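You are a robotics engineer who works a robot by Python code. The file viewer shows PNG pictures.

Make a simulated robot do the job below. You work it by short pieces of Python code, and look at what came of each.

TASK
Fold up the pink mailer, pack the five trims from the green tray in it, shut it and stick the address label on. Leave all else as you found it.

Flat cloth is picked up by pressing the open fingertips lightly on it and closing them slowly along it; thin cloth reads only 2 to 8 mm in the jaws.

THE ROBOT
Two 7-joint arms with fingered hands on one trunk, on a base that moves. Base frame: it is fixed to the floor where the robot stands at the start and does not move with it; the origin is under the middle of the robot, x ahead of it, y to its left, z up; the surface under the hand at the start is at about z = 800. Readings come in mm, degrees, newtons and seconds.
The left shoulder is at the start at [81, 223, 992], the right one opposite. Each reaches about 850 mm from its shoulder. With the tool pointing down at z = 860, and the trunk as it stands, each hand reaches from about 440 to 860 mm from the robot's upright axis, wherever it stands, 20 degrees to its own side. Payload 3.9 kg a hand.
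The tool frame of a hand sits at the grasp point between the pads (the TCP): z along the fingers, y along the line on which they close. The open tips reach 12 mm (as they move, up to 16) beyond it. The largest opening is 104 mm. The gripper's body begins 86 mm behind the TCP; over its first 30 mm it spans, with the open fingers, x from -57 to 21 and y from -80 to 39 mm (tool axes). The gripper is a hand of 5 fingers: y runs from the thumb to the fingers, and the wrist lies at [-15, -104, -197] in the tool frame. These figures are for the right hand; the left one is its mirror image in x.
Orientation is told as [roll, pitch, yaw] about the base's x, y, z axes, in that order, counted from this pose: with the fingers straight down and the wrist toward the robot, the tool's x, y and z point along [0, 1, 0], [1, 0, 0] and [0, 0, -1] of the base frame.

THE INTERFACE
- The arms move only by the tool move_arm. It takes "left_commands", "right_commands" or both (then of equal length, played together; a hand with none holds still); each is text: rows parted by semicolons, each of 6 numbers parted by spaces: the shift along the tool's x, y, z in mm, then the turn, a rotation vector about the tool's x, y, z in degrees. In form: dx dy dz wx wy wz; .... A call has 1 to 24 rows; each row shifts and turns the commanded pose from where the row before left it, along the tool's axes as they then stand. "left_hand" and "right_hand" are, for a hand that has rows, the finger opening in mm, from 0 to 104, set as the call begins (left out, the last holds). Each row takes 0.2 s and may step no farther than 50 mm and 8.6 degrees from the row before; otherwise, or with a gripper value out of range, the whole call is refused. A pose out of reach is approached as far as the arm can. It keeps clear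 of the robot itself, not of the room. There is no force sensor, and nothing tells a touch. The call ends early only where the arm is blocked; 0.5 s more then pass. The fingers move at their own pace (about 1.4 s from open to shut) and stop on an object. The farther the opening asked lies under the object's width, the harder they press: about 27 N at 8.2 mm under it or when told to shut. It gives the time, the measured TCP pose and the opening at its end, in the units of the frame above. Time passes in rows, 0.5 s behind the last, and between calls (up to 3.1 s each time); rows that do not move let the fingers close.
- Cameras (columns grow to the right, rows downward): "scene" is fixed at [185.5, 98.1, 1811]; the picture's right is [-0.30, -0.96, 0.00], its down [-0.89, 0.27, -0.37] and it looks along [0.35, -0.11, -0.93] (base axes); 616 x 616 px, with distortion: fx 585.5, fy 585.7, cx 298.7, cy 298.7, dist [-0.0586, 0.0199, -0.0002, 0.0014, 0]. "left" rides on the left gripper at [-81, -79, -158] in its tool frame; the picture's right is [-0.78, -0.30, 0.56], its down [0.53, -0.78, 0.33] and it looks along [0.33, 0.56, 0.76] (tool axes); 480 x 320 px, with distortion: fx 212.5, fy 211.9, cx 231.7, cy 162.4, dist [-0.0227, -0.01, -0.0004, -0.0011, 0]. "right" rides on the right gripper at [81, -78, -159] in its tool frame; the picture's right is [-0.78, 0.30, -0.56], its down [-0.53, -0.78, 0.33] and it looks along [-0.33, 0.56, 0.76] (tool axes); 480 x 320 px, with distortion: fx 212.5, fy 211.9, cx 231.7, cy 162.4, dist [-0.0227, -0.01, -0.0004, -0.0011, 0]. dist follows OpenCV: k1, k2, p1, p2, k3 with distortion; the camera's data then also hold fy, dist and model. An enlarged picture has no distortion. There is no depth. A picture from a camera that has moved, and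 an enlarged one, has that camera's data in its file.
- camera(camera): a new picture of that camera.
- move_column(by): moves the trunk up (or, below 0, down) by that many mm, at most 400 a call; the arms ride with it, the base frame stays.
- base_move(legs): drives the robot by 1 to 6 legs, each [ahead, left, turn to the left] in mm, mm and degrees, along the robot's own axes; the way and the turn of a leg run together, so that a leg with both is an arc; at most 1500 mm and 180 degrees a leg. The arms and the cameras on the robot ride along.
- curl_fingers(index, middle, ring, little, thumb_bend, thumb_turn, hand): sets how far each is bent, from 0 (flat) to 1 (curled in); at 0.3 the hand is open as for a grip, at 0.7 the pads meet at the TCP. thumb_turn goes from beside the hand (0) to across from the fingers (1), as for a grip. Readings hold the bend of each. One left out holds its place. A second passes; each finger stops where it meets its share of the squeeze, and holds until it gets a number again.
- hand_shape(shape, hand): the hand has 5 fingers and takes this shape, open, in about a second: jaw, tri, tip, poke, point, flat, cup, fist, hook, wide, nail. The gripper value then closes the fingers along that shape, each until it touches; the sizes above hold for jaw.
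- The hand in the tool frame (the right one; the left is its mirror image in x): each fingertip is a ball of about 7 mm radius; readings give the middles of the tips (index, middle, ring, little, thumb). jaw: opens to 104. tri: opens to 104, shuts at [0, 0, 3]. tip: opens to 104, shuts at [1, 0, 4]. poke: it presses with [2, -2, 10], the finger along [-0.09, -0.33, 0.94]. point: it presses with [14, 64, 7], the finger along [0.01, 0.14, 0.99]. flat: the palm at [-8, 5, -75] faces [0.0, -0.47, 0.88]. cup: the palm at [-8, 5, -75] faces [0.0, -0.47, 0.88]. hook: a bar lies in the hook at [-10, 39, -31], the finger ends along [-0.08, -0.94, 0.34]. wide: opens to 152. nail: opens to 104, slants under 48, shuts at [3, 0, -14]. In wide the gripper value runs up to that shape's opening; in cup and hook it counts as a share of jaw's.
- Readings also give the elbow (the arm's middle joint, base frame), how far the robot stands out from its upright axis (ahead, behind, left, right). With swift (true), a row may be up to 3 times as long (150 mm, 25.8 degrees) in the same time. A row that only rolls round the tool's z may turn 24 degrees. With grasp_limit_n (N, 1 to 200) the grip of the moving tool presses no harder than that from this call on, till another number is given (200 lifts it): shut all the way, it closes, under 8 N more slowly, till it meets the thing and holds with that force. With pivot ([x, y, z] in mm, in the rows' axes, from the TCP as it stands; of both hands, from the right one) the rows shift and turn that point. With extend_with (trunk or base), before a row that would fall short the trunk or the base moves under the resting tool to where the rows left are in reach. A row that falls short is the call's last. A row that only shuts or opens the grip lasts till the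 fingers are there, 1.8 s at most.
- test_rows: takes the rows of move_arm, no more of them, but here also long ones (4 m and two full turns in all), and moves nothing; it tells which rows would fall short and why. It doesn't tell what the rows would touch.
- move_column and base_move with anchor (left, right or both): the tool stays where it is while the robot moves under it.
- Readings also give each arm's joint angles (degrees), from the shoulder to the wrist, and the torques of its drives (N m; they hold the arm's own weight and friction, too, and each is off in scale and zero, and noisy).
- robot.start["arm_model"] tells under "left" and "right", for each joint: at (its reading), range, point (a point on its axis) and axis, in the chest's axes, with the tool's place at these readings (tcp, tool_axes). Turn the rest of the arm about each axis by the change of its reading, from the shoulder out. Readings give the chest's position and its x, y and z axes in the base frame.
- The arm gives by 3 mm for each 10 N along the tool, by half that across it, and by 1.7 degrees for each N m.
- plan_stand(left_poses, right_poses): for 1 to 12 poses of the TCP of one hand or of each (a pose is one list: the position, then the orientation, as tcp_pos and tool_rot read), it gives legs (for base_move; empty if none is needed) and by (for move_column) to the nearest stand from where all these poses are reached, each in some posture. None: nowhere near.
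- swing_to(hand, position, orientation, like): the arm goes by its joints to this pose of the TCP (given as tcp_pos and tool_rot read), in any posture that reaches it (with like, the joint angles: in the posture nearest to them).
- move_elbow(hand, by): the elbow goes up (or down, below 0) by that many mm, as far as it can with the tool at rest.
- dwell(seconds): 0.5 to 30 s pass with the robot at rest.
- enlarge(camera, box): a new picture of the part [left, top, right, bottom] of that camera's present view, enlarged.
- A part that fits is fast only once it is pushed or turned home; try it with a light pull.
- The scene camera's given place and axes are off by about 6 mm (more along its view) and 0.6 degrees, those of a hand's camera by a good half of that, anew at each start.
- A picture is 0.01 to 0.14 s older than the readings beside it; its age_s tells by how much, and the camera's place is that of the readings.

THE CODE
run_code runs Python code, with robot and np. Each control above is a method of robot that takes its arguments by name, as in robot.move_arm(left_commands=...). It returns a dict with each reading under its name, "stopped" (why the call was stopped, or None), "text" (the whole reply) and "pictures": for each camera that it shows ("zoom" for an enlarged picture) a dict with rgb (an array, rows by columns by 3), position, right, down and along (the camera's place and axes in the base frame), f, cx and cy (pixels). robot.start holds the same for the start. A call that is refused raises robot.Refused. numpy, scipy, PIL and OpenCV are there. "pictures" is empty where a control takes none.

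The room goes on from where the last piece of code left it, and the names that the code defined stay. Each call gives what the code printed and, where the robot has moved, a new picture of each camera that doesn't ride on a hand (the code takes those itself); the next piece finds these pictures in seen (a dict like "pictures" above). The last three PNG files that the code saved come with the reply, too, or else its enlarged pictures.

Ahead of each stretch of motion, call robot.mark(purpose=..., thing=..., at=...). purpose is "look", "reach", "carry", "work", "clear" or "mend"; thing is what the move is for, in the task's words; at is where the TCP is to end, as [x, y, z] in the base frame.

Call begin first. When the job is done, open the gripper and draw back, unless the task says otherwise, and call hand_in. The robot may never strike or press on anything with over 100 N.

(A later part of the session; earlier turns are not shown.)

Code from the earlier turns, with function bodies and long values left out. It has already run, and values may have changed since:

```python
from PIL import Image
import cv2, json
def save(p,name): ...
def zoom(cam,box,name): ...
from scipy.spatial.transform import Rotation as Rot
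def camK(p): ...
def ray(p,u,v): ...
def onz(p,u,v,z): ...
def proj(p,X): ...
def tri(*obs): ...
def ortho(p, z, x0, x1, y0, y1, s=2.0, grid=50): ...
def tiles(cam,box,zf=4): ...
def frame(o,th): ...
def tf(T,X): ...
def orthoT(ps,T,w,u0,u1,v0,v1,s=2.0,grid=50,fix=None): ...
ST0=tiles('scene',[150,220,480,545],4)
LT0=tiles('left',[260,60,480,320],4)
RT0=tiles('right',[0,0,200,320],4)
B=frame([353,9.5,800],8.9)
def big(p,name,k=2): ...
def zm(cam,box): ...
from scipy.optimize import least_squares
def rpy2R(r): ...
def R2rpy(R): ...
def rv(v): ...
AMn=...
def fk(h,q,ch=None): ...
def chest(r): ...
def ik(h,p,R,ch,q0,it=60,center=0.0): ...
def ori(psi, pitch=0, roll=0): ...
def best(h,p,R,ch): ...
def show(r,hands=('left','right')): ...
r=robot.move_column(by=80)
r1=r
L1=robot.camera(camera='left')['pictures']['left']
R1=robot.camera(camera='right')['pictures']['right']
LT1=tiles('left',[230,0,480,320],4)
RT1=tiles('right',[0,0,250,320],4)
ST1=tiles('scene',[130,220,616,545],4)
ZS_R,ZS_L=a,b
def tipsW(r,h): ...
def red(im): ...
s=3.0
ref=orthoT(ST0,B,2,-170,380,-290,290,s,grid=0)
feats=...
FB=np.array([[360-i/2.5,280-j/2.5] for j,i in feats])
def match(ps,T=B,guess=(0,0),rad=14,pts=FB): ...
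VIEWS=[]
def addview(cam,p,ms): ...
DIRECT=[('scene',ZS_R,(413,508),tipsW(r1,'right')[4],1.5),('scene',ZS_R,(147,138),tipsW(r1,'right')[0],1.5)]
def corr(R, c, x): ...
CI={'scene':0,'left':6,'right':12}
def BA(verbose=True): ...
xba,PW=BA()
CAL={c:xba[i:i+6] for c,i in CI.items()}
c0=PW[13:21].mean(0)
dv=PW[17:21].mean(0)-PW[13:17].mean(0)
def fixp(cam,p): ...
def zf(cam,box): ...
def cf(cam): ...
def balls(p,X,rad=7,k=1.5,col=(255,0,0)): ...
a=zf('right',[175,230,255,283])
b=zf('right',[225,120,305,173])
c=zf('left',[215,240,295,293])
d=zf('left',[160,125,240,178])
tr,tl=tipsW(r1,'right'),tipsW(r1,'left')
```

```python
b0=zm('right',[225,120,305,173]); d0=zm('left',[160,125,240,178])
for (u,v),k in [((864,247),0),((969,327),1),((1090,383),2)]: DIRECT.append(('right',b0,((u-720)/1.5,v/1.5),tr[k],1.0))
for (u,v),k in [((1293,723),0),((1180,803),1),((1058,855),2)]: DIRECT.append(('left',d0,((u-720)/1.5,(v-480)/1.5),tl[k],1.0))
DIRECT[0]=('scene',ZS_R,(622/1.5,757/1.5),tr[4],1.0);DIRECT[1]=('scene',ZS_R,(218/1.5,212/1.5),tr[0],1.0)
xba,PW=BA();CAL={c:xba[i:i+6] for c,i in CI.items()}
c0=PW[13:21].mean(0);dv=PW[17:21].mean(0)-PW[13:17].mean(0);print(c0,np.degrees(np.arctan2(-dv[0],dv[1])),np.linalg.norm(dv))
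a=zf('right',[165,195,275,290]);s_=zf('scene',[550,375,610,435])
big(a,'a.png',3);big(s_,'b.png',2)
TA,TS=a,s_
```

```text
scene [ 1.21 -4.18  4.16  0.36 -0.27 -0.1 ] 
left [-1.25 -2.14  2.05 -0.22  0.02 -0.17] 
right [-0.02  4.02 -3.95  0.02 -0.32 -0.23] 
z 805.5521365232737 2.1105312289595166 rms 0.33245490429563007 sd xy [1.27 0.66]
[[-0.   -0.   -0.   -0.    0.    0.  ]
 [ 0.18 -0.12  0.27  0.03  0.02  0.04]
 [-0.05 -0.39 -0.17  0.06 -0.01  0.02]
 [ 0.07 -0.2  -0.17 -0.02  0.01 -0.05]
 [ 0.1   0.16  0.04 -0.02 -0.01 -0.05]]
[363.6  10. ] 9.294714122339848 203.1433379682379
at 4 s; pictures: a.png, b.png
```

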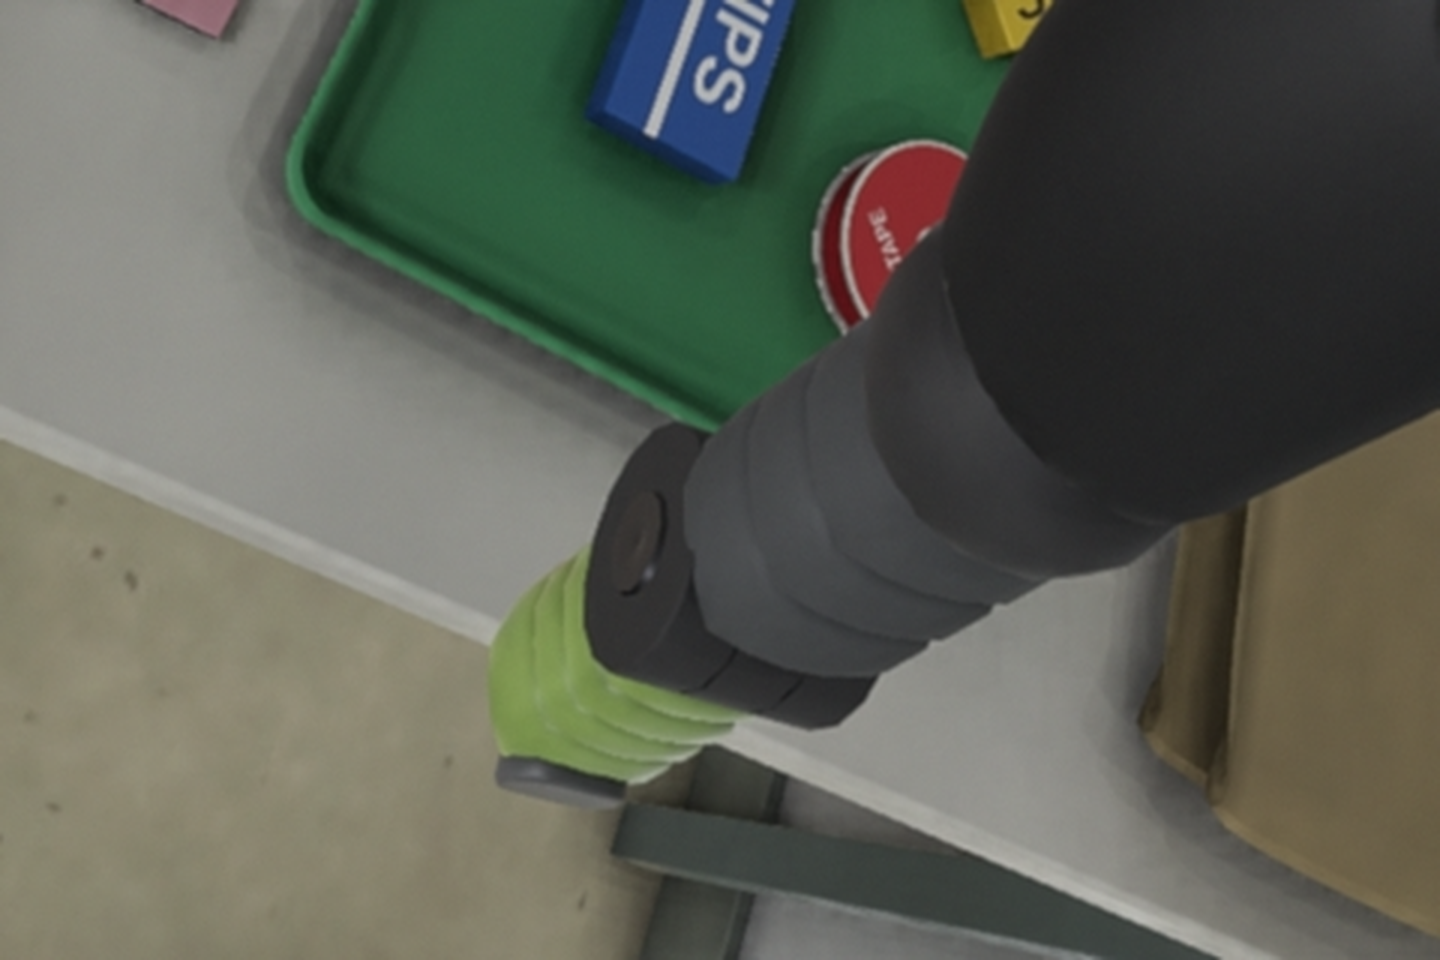

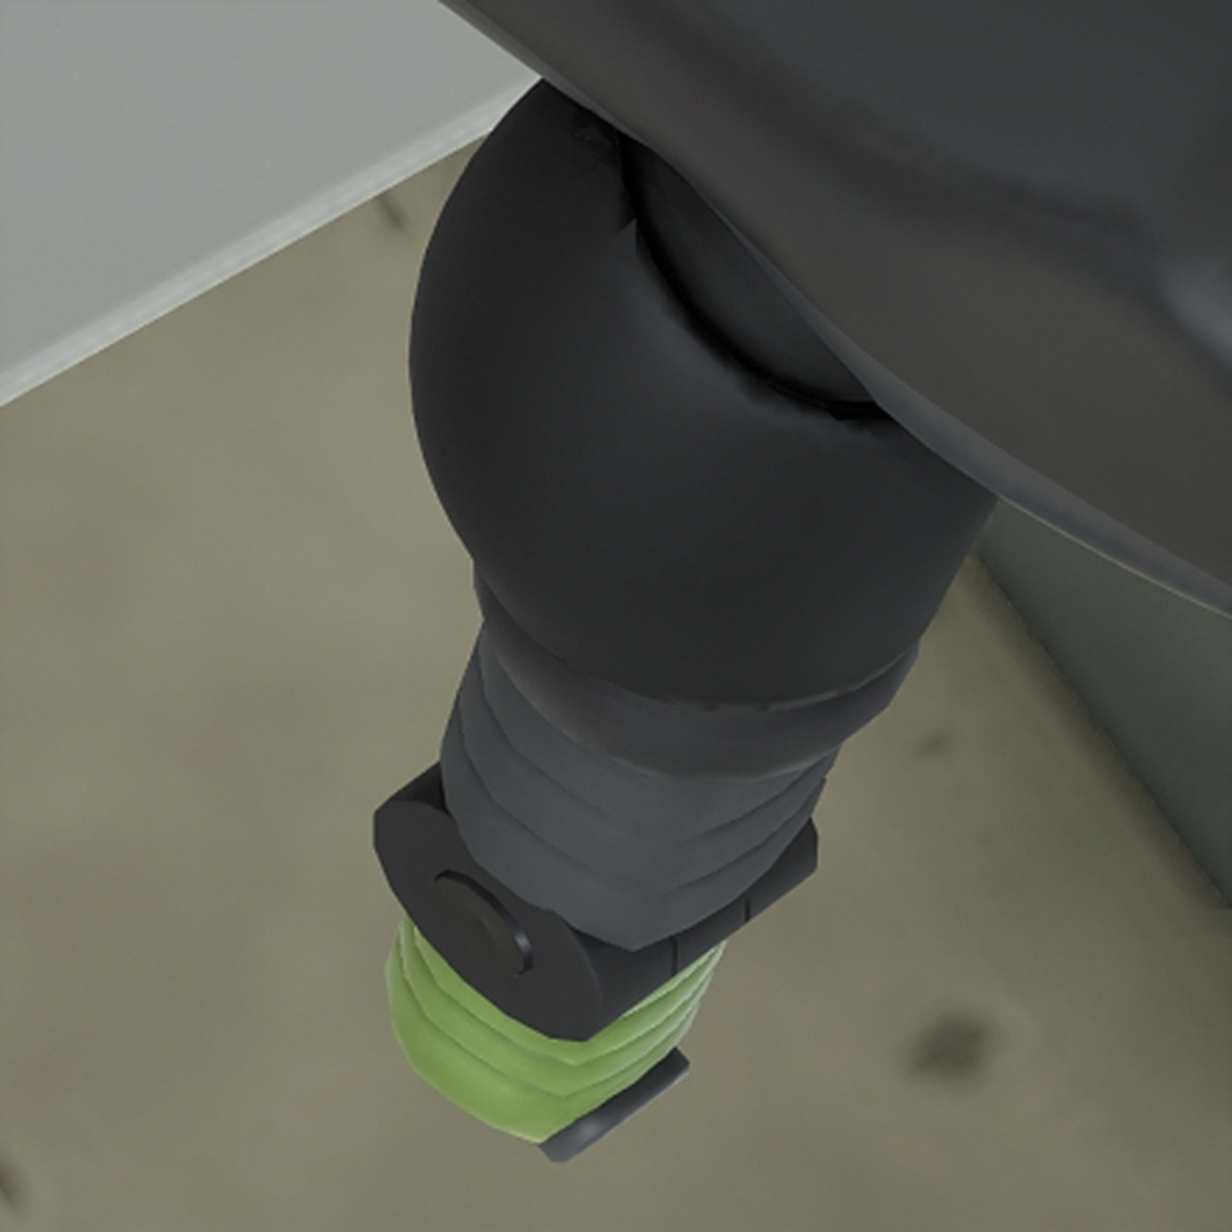

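```python
ZT=803.9
B=frame([363.6,10,ZT],9.2)
def toB(X,T=None):
    T=B if T is None else T
    return (np.array(X,float)-T[:3,3])@T[:3,:3]
print(toB(np.c_[PW,np.full(len(PW),805.5)])[:,:2].T)
def toTool(r,h,X): return (np.array(X)-np.array(r[h+'_tcp_pos']))@rpy2R(r[h+'_tool_rot'])
for a_,b_ in [((637,541),(480,922)),((560,783),(615,1105))]:
    X,e=tri((TA,a_[0]/3,a_[1]/3),(TS,b_[0]/2,b_[1]/2));print(toTool(r1,'right',X),e)
Image.fromarray(orthoT(ST1,B,1.6,-190,380,-620,330,1.8,fix=lambda p:fixp('scene',p))).save('a.png')
LAST=r1
CMD={h:(np.array(r1[h+'_tcp_pos'],float),rpy2R(r1[h+'_tool_rot'])) for h in ('left','right')}
def P(tip,psi,pitch=0,roll=0,off=(0,0,0),T=None):
    T=B if T is None else T
    R=T[:3,:3]@ori(psi,pitch,roll);return tf(T,tip)-R@np.array(off,float),R
def rvec(R): return np.degrees(Rot.from_matrix(R).as_rotvec())
def lerp(a,b,t): return a[0]+(b[0]-a[0])*t, a[1]@rv(rvec(a[1].T@b[1])*t)
def path(start,ways,step=40,ang=7.5,n=None,ease=True,smooth=True):
    # polyline through ways, corners rounded, resampled with ease-in/out
    pts=[start]+list(ways);dense=[start]
    for a,b in zip(pts[:-1],pts[1:]):
        c=max(np.linalg.norm(b[0]-a[0])/step,np.linalg.norm(rvec(a[1].T@b[1]))/ang);m=max(1,int(c*20))
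        dense+=[lerp(a,b,(i+1)/m) for i in range(m)]
    if smooth and len(ways)>1:
        Pp=np.array([d[0] for d in dense]);Q=Pp.copy();N=len(Pp)
        for i in range(N):
            k=min(12,i,N-1-i);Q[i]=Pp[i-k:i+k+1].mean(0)
        dense=[(Q[i],dense[i][1]) for i in range(N)]
    cost=np.r_[0,np.cumsum([max(np.linalg.norm(b[0]-a[0])/step,np.linalg.norm(rvec(a[1].T@b[1]))/ang) for a,b in zip(dense[:-1],dense[1:])])]
    tot=max(cost[-1],1e-9)
    if n is None: n=max(1,int(np.ceil(tot+(1.0 if ease and tot>1 else 0))))
    w=np.ones(n)
    if ease and n>=3: w[0]=0.6;w[-1]=0.4
    out=[]
    for s_ in np.cumsum(w)/w.sum()*tot:
        i=min(len(dense)-2,max(0,np.searchsorted(cost,s_)-1));out.append(lerp(dense[i],dense[i+1],min(1,(s_-cost[i])/max(cost[i+1]-cost[i],1e-9))))
    out[-1]=pts[-1];return out
def rows(start,poses):
    out=[];a=start
    for b in poses:
        out.append(' '.join('%.3f'%x for x in np.r_[a[1].T@(b[0]-a[0]),rvec(a[1].T@b[1])]));a=b
    return '; '.join(out)
def meas(r,h): return np.array(r[h+'_tcp_pos'],float),rpy2R(r[h+'_tool_rot'])
def brief(r,hs=('left','right')):
    print('t',r['time_s'],'stopped',r['stopped'])
    for h in hs:
        p,R=meas(r,h);tp=toB(tipsW(r,h))
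        print(' ',h,'tcpB',toB(p),'err',(p-CMD[h][0])@B[:3,:3],rvec(R@CMD[h][1].T),'gap',r[h+'_finger_gap'],'idx',tp[0],'mid',tp[1],'thb',tp[4],'\n    q',r[h+'_joint angles'],'tq',r[h+'_joint torques'])
def play(L=None,R=None,lh=None,rh=None,quiet=False,**kw):
    global LAST
    n=max(len(L or []),len(R or []));seq={'left':L,'right':R}
    for h in seq:
        if seq[h]: seq[h]=list(seq[h])+[seq[h][-1]]*(n-len(seq[h]))
    for i in range(0,n,24):
        a=dict(kw)
        for h,g in (('left',lh),('right',rh)):
            if seq[h]:
                a[h+'_commands']=rows(CMD[h],seq[h][i:i+24])
                if g is not None and i==0: a[h+'_hand']=g
        r=robot.move_arm(**a);LAST=r
        for h in seq:
            if seq[h]: CMD[h]=seq[h][i:i+24][-1]
        if r['stopped']:
            print('STOPPED',r['text'][:600]);break
    if not quiet: brief(r,[h for h in seq if seq[h]])
    return r
def both(Lw,Rw,**kw):
    n=max(len(path(CMD['left'],Lw,**kw)),len(path(CMD['right'],Rw,**kw)))
    return path(CMD['left'],Lw,n=n,**kw),path(CMD['right'],Rw,n=n,**kw)
def test(L=None,R=None):
    a={}
    n=max(len(L or []),len(R or []))
    if L: a['left_commands']=rows(CMD['left'],list(L)+[L[-1]]*(n-len(L)))
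    if R: a['right_commands']=rows(CMD['right'],list(R)+[R[-1]]*(n-len(R)))
    print(robot.test_rows(**a)['text'])
def mark(purpose,thing,pose): robot.mark(purpose=purpose,thing=thing,at=[round(float(x),1) for x in pose[0]])
IDXL=np.array([-6,58.3,2.9])
test(L=[P([-5,55,40],-80,0,off=IDXL),P([-5,55,8],-80,0,off=IDXL)])
for psi,pit in [(0,10),(0,25),(15,25),(30,25)]:
    test(R=[P([-145,-40,60],psi,pit,off=(0,-20,-8)),P([-145,-40,8],psi,pit,off=(0,-20,-8)),P([-70,-40,70],psi,pit,off=(0,-20,-8))])
```

```text
[[ 244.1  196.7  270.6  119.5  132.2   75.3   70.3   63.8  -62.6  -69.7  -73.3 -119.1 -131.7   50.1   22.7  -22.3  -49.9   50.2   22.2  -22.7  -50.3  119.2
   131.1   74.4   69.7   62.7  -63.7  -70.2  -74.5 -119.6 -132.3  326.3  326.7]
 [-155.1 -155.   -96.6 -169.1 -145.1 -169.1 -176.2 -248.5 -248.4 -176.5 -169.3 -169.4 -145.8 -101.5 -101.4 -101.7 -101.6  101.4  101.5  101.7  101.7  169.5
   144.5  169.1  176.6  248.1  248.2  176.6  169.   169.1  144.5  -83.5   84.6]]
[ 11.5 -53.9 -22. ] [0.1, 0.1]
[  0.6 -67.1  -1.5] [0.1, 0.1]
every row is in reach
left fingertips at the last pose, as now bent (base frame): [[350.0, 63.0, 815.0], [366.0, 67.0, 814.0], [382.0, 72.0, 818.0], [395.0, 80.0, 837.0], [317.0, 175.0, 815.0]]
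right hand would fall short: row 1, 2, 3 (row 1: joint 1, 2 at its end (1 is at the shoulder); short by 56.0 mm and 1.0 degrees; another posture of the arm reaches the last pose; with extend_with the robot looks for a place from which the rows are in reach)
right fingertips at the last pose, as now bent (base frame): [[375.0, -21.0, 880.0], [379.0, -37.0, 880.0], [381.0, -54.0, 883.0], [378.0, -70.0, 902.0], [262.0, -45.0, 861.0]]
right hand would fall short: row 1, 2, 3 (row 1: joint 1, 2, 4 at its end (1 is at the shoulder); short by 70.0 mm and 6.0 degrees; another posture of the arm reaches the last pose; with extend_with the robot looks for a place from which the rows are in reach)
right fingertips at the last pose, as now bent (base frame): [[372.0, -21.0, 901.0], [376.0, -38.0, 900.0], [377.0, -55.0, 904.0], [369.0, -72.0, 920.0], [267.0, -44.0, 852.0]]
right hand would fall short: row 1, 2, 3 (row 1: joint 4 at its end (1 is at the shoulder); short by 136.0 mm and 12.0 degrees; another posture of the arm reaches the last pose; with extend_with the robot looks for a place from which the rows are in reach)
right fingertips at the last pose, as now bent (base frame): [[364.0, -3.0, 901.0], [373.0, -18.0, 900.0], [378.0, -34.0, 904.0], [375.0, -52.0, 920.0], [270.0, -52.0, 852.0]]
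right hand would fall short: row 1, 2, 3 (row 1: joint 4 at its end (1 is at the shoulder); short by 126.0 mm and 15.0 degrees; another posture of the arm reaches the last pose; with extend_with the robot looks for a place from which the rows are in reach)
right fingertips at the last pose, as now bent (base frame): [[353.0, 13.0, 901.0], [364.0, 1.0, 900.0], [374.0, -14.0, 904.0], [376.0, -32.0, 920.0], [274.0, -59.0, 852.0]]
at 4 s; pictures: scene, a.png
```

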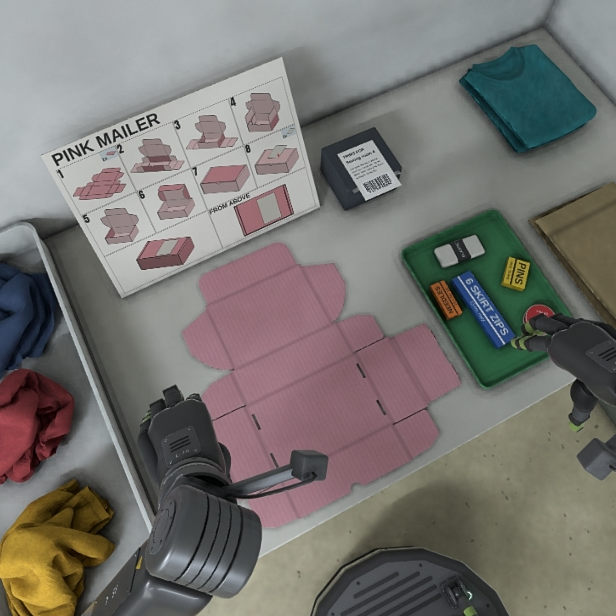

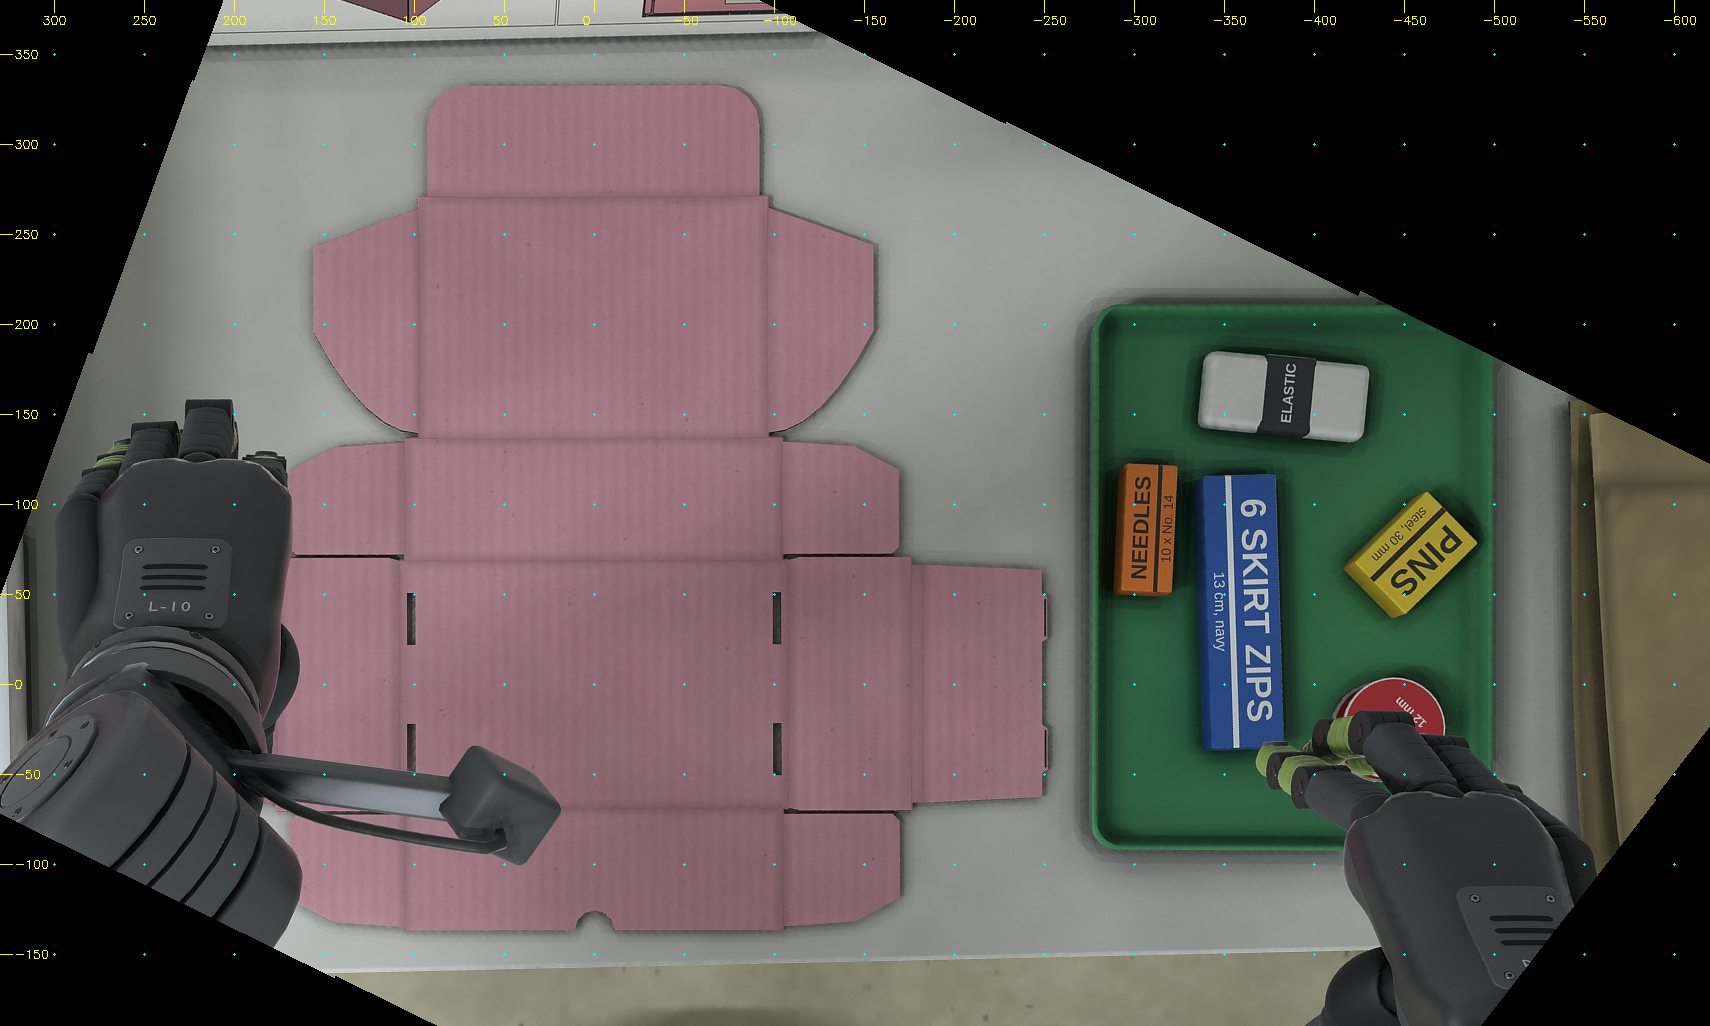

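```python
rng_=np.random.default_rng(0)
def sols(h,pose,ch,n=40):
    out=[];R_=AMn[h]['rng']
    for i in range(n):
        q0=R_[:,0]+(R_[:,1]-R_[:,0])*(0.1+0.8*rng_.random(7))
        q,e,m,pts=ik(h,pose[0],pose[1],ch,q0,it=50)
        if e<1: out.append((m,q,pts[3]))
    return out
def summary(h,pose,ch,n=40,k=8):
    o=sols(h,pose,ch,n);o.sort(key=lambda x:-x[0]);kept=[]
    for m,q,e in o:
        if all(np.abs(q-qq).max()>25 for _,qq,_ in kept): kept.append((m,q,e))
    for m,q,e in kept[:k]: print('   m',round(m),q.round(),'elbB',toB(e).round())
ch1=chest(r1)
print(toB(ch1[0]))
for psi,pit in [(0,10),(0,30),(20,20)]:
    print(psi,pit);summary('right',P([-145,-40,8],psi,pit,off=(0,-20,-8)),ch1)
print('hold');summary('left',P([-5,55,8],-80,0,off=IDXL),ch1)
print('lid hook');summary('left',P([265,105,8],0,-10,off=(0,20,-8)),ch1)
```

```text
[-531.1    4.   282.1]
0 10
   m 14 [ 119.   10. -133.  130.   39.  -76.  137.] elbB [-188. -263.  387.]
   m 14 [ 81.  27. -96. 130.  24. -99. 100.] elbB [-207. -353.  192.]
   m 14 [ 112.   16. -125.  130. -143.   82.  -52.] elbB [-183. -296.  346.]
   m 13 [  22.    2.  -40.  130.  -20. -102.   31.] elbB [-399. -216.  -36.]
   m 5 [  75.   28.  -91.  130. -159.  101.  -85.] elbB [-218. -355.  165.]
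   m 0 [  25.    6.  -44.  130.  164.  104. -143.] elbB [-379. -240.  -29.]
   m 0 [  5. -23. -26. 130. -34. -88.   3.] elbB [-486.  -83.  -21.]
   m 0 [   8.  -18.  -28.  130.  148.   91. -172.] elbB [-473. -107.  -30.]
0 30
   m 10 [  3.   1. -41. 134. -40. -73.  30.] elbB [-501. -209.  -50.]
   m 10 [  46.   26.  -79.  134.  -23. -102.   74.] elbB [-302. -345.   44.]
   m 10 [  24.   18.  -59.  134.  146.   91. -126.] elbB [-392. -305.  -22.]
   m 7 [  98.   14. -127.  134.   12. -108.  130.] elbB [-173. -283.  271.]
   m 6 [  72.   25. -103.  134.   -8. -109.   99.] elbB [-222. -344.  144.]
   m 5 [ 109.    4. -136.  134. -159.  103.  -34.] elbB [-171. -230.  332.]
   m 0 [ 60.  27. -92. 134. 164. 106. -93.] elbB [-256. -351.   94.]
   m 0 [-13. -23. -29. 134. -38. -53.   3.] elbB [-582.  -82.   -7.]
20 20
   m 8 [  96.   32. -118.  136.    9.  -78.  105.] elbB [-209. -379.  263.]
   m 8 [  3. -13. -22. 136.  -8. -78.  -9.] elbB [-502. -140.  -41.]
   m 8 [ 18.  15. -39. 136.  -4. -82.  25.] elbB [-419. -290.  -34.]
   m 8 [ 44.  34. -65. 136.   2. -82.  58.] elbB [-318. -386.   57.]
hold
   m 37 [ 64.  33. -49.  87.  83. -78. -39.] elbB [-249.  392.  131.]
   m 34 [ 90.  41. -92.  87. -71.  53. 138.] elbB [-232.  425.  246.]
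   m 32 [ 61.  32. -46.  87. -99.  80. 140.] elbB [-251.  385.  121.]
   m 19 [ 113.   34. -128.   87.  -39.   37.  121.] elbB [-219.  397.  341.]
   m 3 [ 121.   27. -144.   87.  -13.   32.  103.] elbB [-213.  364.  384.]
   m 0 [-66. 146.  50.  87. -36.  36. 119.] elbB [-218.  394.  347.]
lid hook
at 4 s; pictures: none, as the robot has not moved
```

```python
def swing(h,pose,like=None):
    global LAST
    a=dict(hand=h,position=[float(x) for x in pose[0]],orientation=[float(x) for x in R2rpy(pose[1])])
    if like is not None: a['like']=[float(x) for x in like]
    r=robot.swing_to(**a);LAST=r;CMD[h]=pose;brief(r,[h]);return r
hov=P([-140,-50,110],8,12,off=(0,-20,-8))
mark('reach','front wall of the pink mailer',P([-145,-40,8],8,12,off=(0,-20,-8)))
r=robot.hand_shape(shape='nail',hand='right');show(r,['right'])
r=swing('right',hov,like=[90,30,-108,132,22,-92,105])
Lp,Rp=both([P([-5,65,120],-60,0,off=IDXL),P([-5,55,16],-80,0,off=IDXL)],[P([-148,-40,30],8,12,off=(0,-20,-8))])
test(Lp,Rp)
```

```text
t 4.7 stopped None
right [265.0, -245.9, 1113.4] [-0.2, -0.1, 8.9] gap 103.4 nail bend [0.31, 0.92, 0.93, 0.93, 0.3, 0.97] 
  tips [[1.1, 58.3, 3.0], [-9.2, -3.0, -44.7], [-24.7, -7.1, -52.2], [-37.1, -8.7, -57.1], [-0.2, -59.3, 1.9]] 
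  q [6.0, 134.6, 30.7, 121.8, 112.8, -60.0, 51.8] elb [-30.3, -504.5, 1320.6] 
  tq [7.33, 5.77, 4.58, -5.22, -0.55, 0.55, 0.01]
base [-171.3, -74.9, 8.5] chest [-161.7, -71.3, 1086.6] [-205.0, 186.0]
t 9.7 stopped None
  right tcpB [-119.4  -47.4  106.4] err [-0.4 -0.4  0.1] [ 0.2 -0.3 -0.2] gap 103.9 idx [-63.5 -39.5 117. ] mid [-132.1  -57.3  151.7] thb [-176.6  -54.9   92.6] 
    q [98.9, 32.6, -92.2, 136.5, 41.1, -93.0, 95.2] tq [14.68, -0.38, 6.08, 0.46, -0.96, -0.1, 0.01]
every row is in reach
left fingertips at the last pose, as now bent (base frame): [[349.0, 63.0, 823.0], [366.0, 67.0, 822.0], [382.0, 72.0, 826.0], [395.0, 80.0, 845.0], [317.0, 175.0, 824.0]]
right fingertips at the last pose, as now bent (base frame): [[299.0, -30.0, 840.0], [234.0, -60.0, 875.0], [234.0, -76.0, 882.0], [235.0, -87.0, 888.0], [188.0, -64.0, 816.0]]
at 10 s; pictures: scene
```

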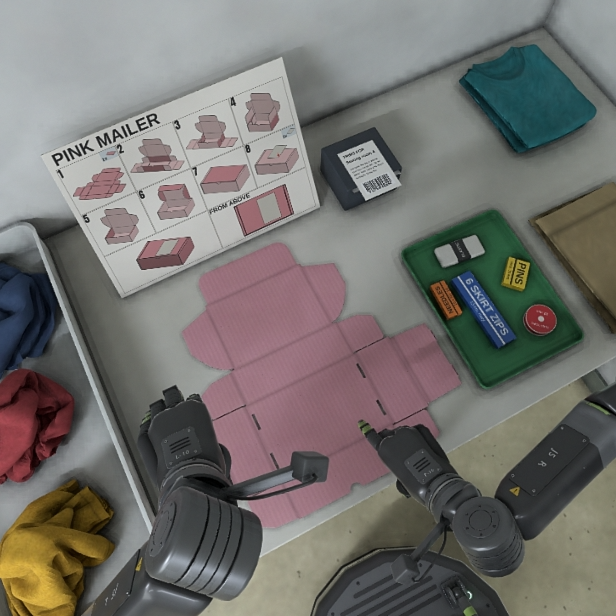

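```python
mark('reach','base and front wall of the pink mailer',Rp[-1])
r=play(Lp,Rp,rh=30);show(r)
L2=cf('left');R2=cf('right')
Image.fromarray(np.hstack([L2['rgb'],R2['rgb']])).resize((1920,640),Image.LANCZOS).save('a.png')
def look(cam,Xb,half=40,T=None):
    p=cf(cam);X=tf(B if T is None else T,Xb);uv=proj(p,X)[0];W,H=(616,616) if cam=='scene' else (480,320)
    hw=half*p['f']/((X-p['position'])@p['along']);hw=min(hw,H/2-1);hx=hw*W/H;hx=min(hx,W/2-1)
    x=np.clip(uv[0],hx,W-hx);y=np.clip(uv[1],hw,H-hw)
    return zf(cam,[x-hx,y-hw,x+hx,y+hw])
a=look('right',toB(meas(r,'right')[0])+[0,0,5],30);big(a,'b.png',3)
b=look('left',toB(meas(r,'right')[0])+[0,0,5],45);big(b,'c.png',3)
```

```text
t 13.3 stopped None
  left tcpB [ -9.6 111.6  18.7] err [-0.4 -1.9 -0.2] [-0.1 -0.3  0.1] gap 103.6 idx [-5.3 53.1 16. ] mid [12.2 55.8 15.1] thb [-20.5 169.6  16.7] 
    q [67.2, 35.4, -55.2, 88.1, 86.9, -74.1, -38.2] tq [15.94, 3.02, 7.12, 1.84, 0.48, 0.41, -0.03]
  right tcpB [-128.2  -36.8   25.7] err [-1.2  0.3 -0.6] [ 0.  -0.  -0.1] gap 30.4 idx [-109.4  -32.    44.5] mid [-140.9  -47.3   71.3] thb [-153.8  -37.7   35.4] 
    q [88.7, 29.7, -101.2, 134.3, 25.4, -92.2, 99.5] tq [14.51, -0.01, 5.89, 1.92, -0.96, -0.12, 0.02]
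t 13.3 stopped None
left [336.3, 118.6, 822.6] [0.3, -0.2, -70.7] gap 103.6 jaw bend [0.3, 0.3, 0.3, 0.3, 0.3, 0.97] 
  tips [[-6.0, 58.3, 2.9], [11.6, 58.7, 3.9], [28.4, 60.5, 0.6], [42.4, 56.9, -19.2], [-0.6, -59.1, 1.8]] 
  q [67.2, 35.4, -55.2, 88.1, 86.9, -74.1, -38.2] elb [56.0, 370.0, 955.0] 
  tq [15.94, 3.02, 7.12, 1.84, 0.48, 0.41, -0.03]
right [242.9, -46.8, 829.6] [0.0, -12.0, 17.1] gap 30.4 nail bend [0.7, 0.93, 0.95, 0.96, 0.5, 1.0] 
  tips [[2.1, 22.8, -14.4], [-8.7, -4.2, -47.5], [-25.6, -7.0, -56.0], [-36.3, -7.9, -60.7], [2.6, -22.9, -14.8]] 
  q [88.7, 29.7, -101.2, 134.3, 25.4, -92.2, 99.5] elb [217.6, -383.6, 1036.3] 
  tq [14.51, -0.01, 5.89, 1.92, -0.96, -0.12, 0.02]
base [-171.3, -74.9, 8.5] chest [-163.1, -70.5, 1089.7] [-205.0, 186.0]
at 13 s; pictures: scene, a.png, b.png, c.png
```

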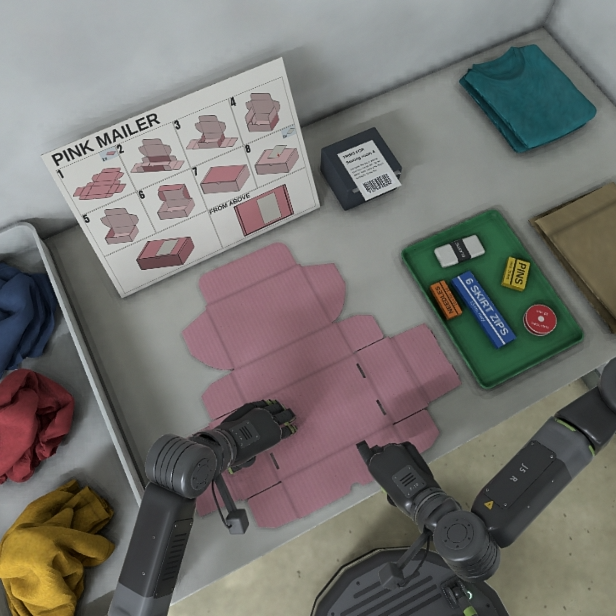

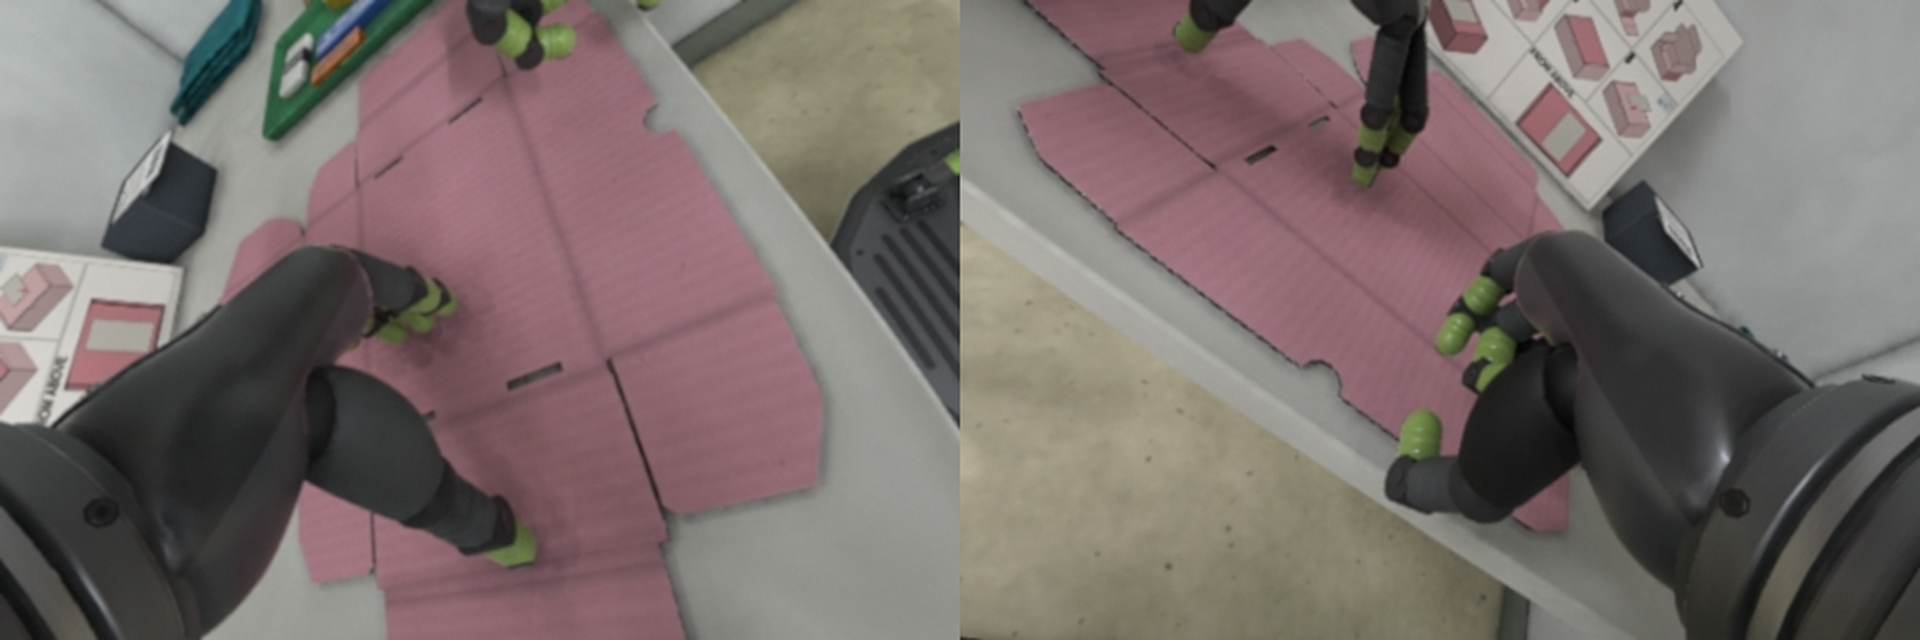

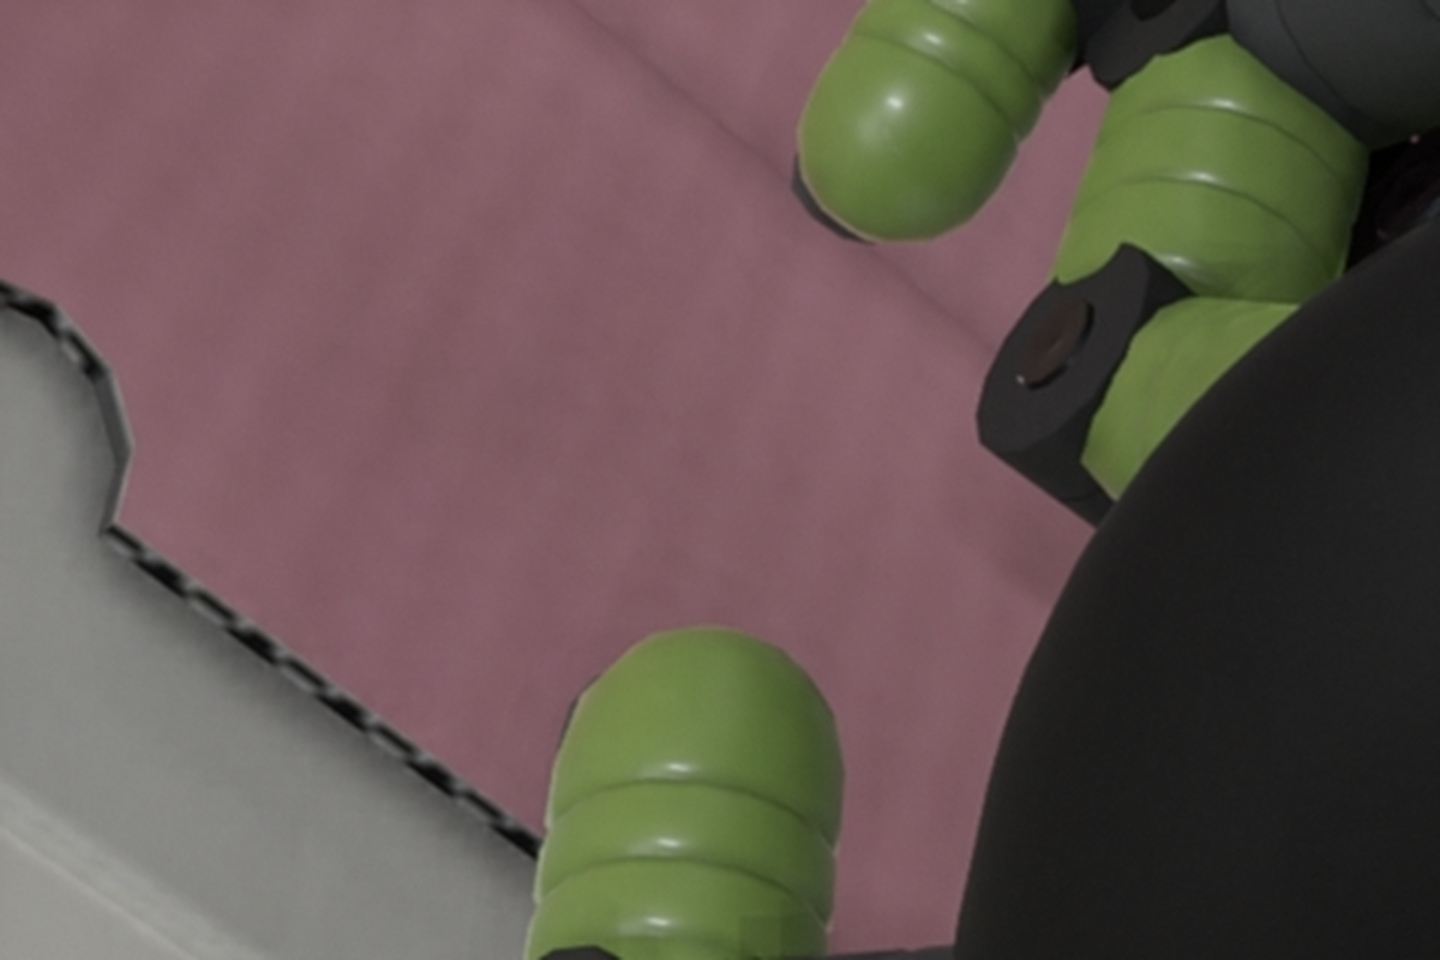

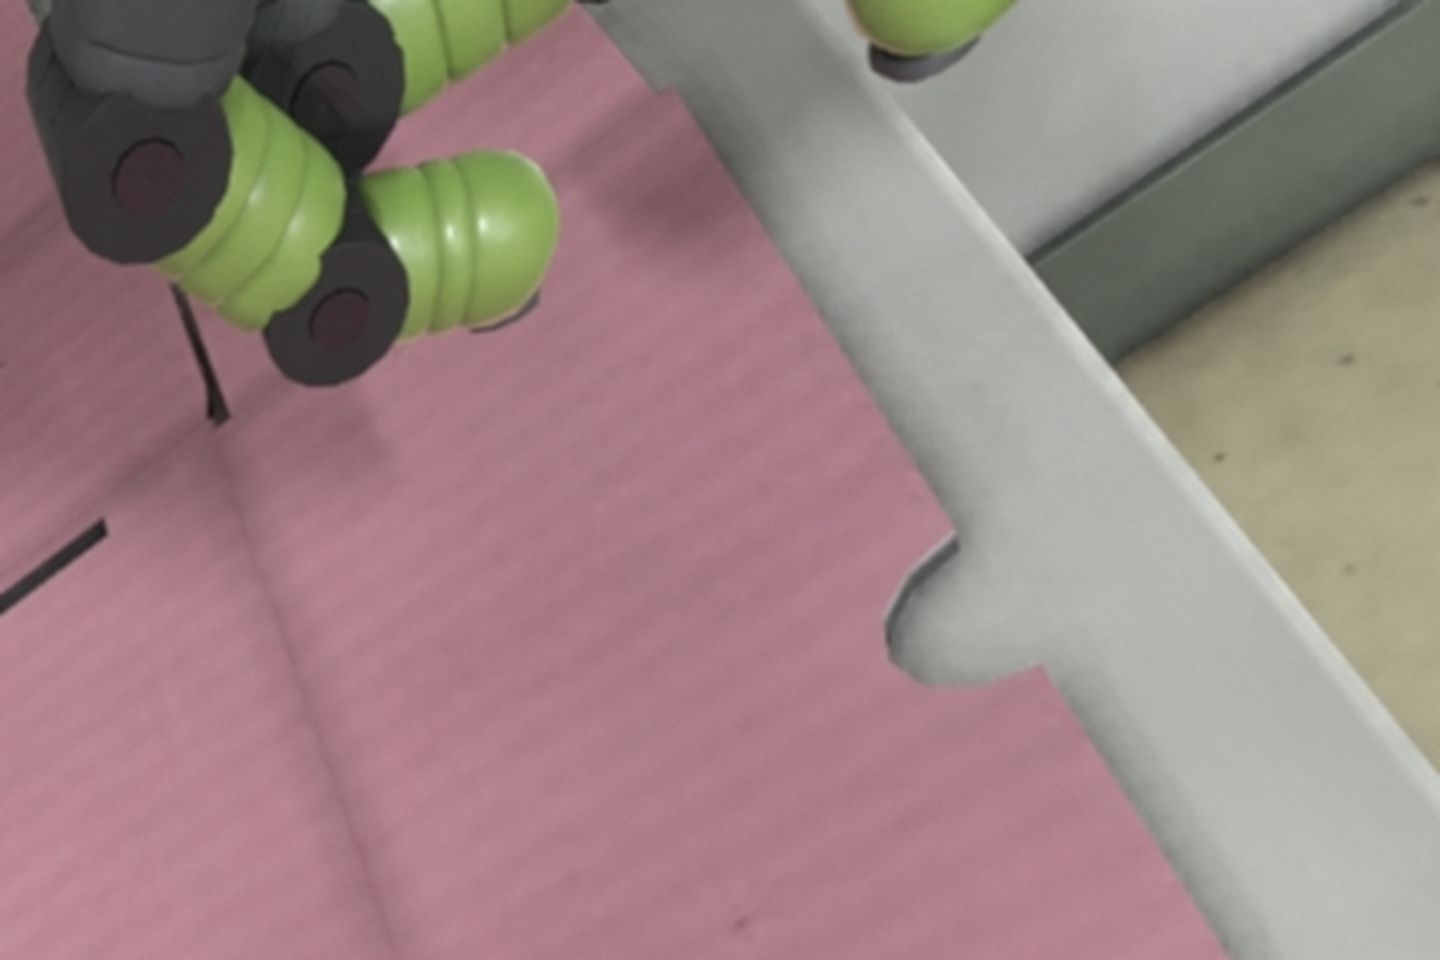

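```python
r2=r
LT2=tiles('left',[150,0,480,320],3); RT2=tiles('right',[0,0,320,280],3)
Bs=frame([353,9.5,800],8.9)
def match2(cam,ps,rad=5):
    # match with the calibrated pose, then store raw rays
    im=orthoT(ps,Bc,2,-170,380,-290,290,s,grid=0,fix=lambda p:fixp(cam,p));return im
# frame in which the calibrated blank coincides with the reference picture (similarity)
Afit=np.linalg.lstsq(np.c_[FB,np.ones(len(FB))],PW,rcond=None)[0]
Bc=np.eye(4);Bc[:2,:2]=Afit[:2].T;Bc[:2,3]=Afit[2];Bc[2,3]=xba[18]-2
def addview2(cam,ps):
    pf=[fixp(cam,p) for p in ps];ms=match(pf,T=Bc,rad=5,guess=(0,0))
    K,d,R,c=camK(pf[0]);K0,d0_,R0_,c0_=camK(ps[0])
    VIEWS.append((cam,R0_,c0_,[(k,(R@(X-c))/np.linalg.norm(X-c)) for k,X in ms]));print(cam,len(ms),np.array([X[:2]-PW[k] for k,X in ms]).T)
addview2('left',LT2);addview2('right',RT2)
xba,PW=BA();CAL={c:xba[i:i+6] for c,i in CI.items()}
c0=PW[13:21].mean(0);dv=PW[17:21].mean(0)-PW[13:17].mean(0);print(c0,np.degrees(np.arctan2(-dv[0],dv[1])),np.linalg.norm(dv))
a=zf('right',[195,130,315,270]);big(a,'a.png',3);b=zf('left',[225,0,345,50]);big(b,'b.png',3)
```

```text
left 18 [[-3.6 -3.7 -3.  -3.4 -3.  -2.3 -2.  -1.4 -0.7 -1.  -1.2 -2.3 -1.6 -1.9 -0.5 -0.5  0.1  0.1]
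 [ 2.6  2.4  3.1  3.4  3.3  1.2  1.8  1.5  1.8 -0.3 -0.4 -1.4 -1.2 -1.3 -1.  -1.  -1.  -0.4]]
right 16 [[-2.1 -0.7 -0.6 -0.7 -1.8 -1.  -1.5 -1.6 -1.6 -2.  -1.5 -0.9 -1.3 -1.1 -1.6 -2. ]
 [ 1.4  0.4 -0.1  0.6  0.5  0.5  0.5  0.4  0.4 -0.2  0.5  0.7  0.5  0.8  1.   0.6]]
scene [ 1.72 -3.5   3.53  0.39 -0.31 -0.18] 
left [-0.73 -1.99  1.24 -0.24 -0.1  -0.21] 
right [ 0.19  4.6  -3.41  0.1  -0.34 -0.25] 
z 804.9648804574847 0.964132588599083 rms 0.3507703431529101 sd xy [0.77 0.56]
[[-0.   -0.    0.    0.    0.    0.  ]
 [ 0.31 -0.07  0.67  0.02  0.02  0.04]
 [-0.1  -0.41 -0.32  0.06 -0.03  0.01]
 [ 0.24 -0.12  0.06 -0.05  0.05 -0.06]
 [ 0.11  0.33 -0.14 -0.02 -0.02 -0.07]
 [-0.32  0.16 -0.67  0.   -0.05  0.  ]
 [ 0.14  0.15  0.34 -0.02  0.04  0.04]]
[363.4   9.9] 9.396412925165768 203.37423054133453
at 13 s; pictures: a.png, b.png
```

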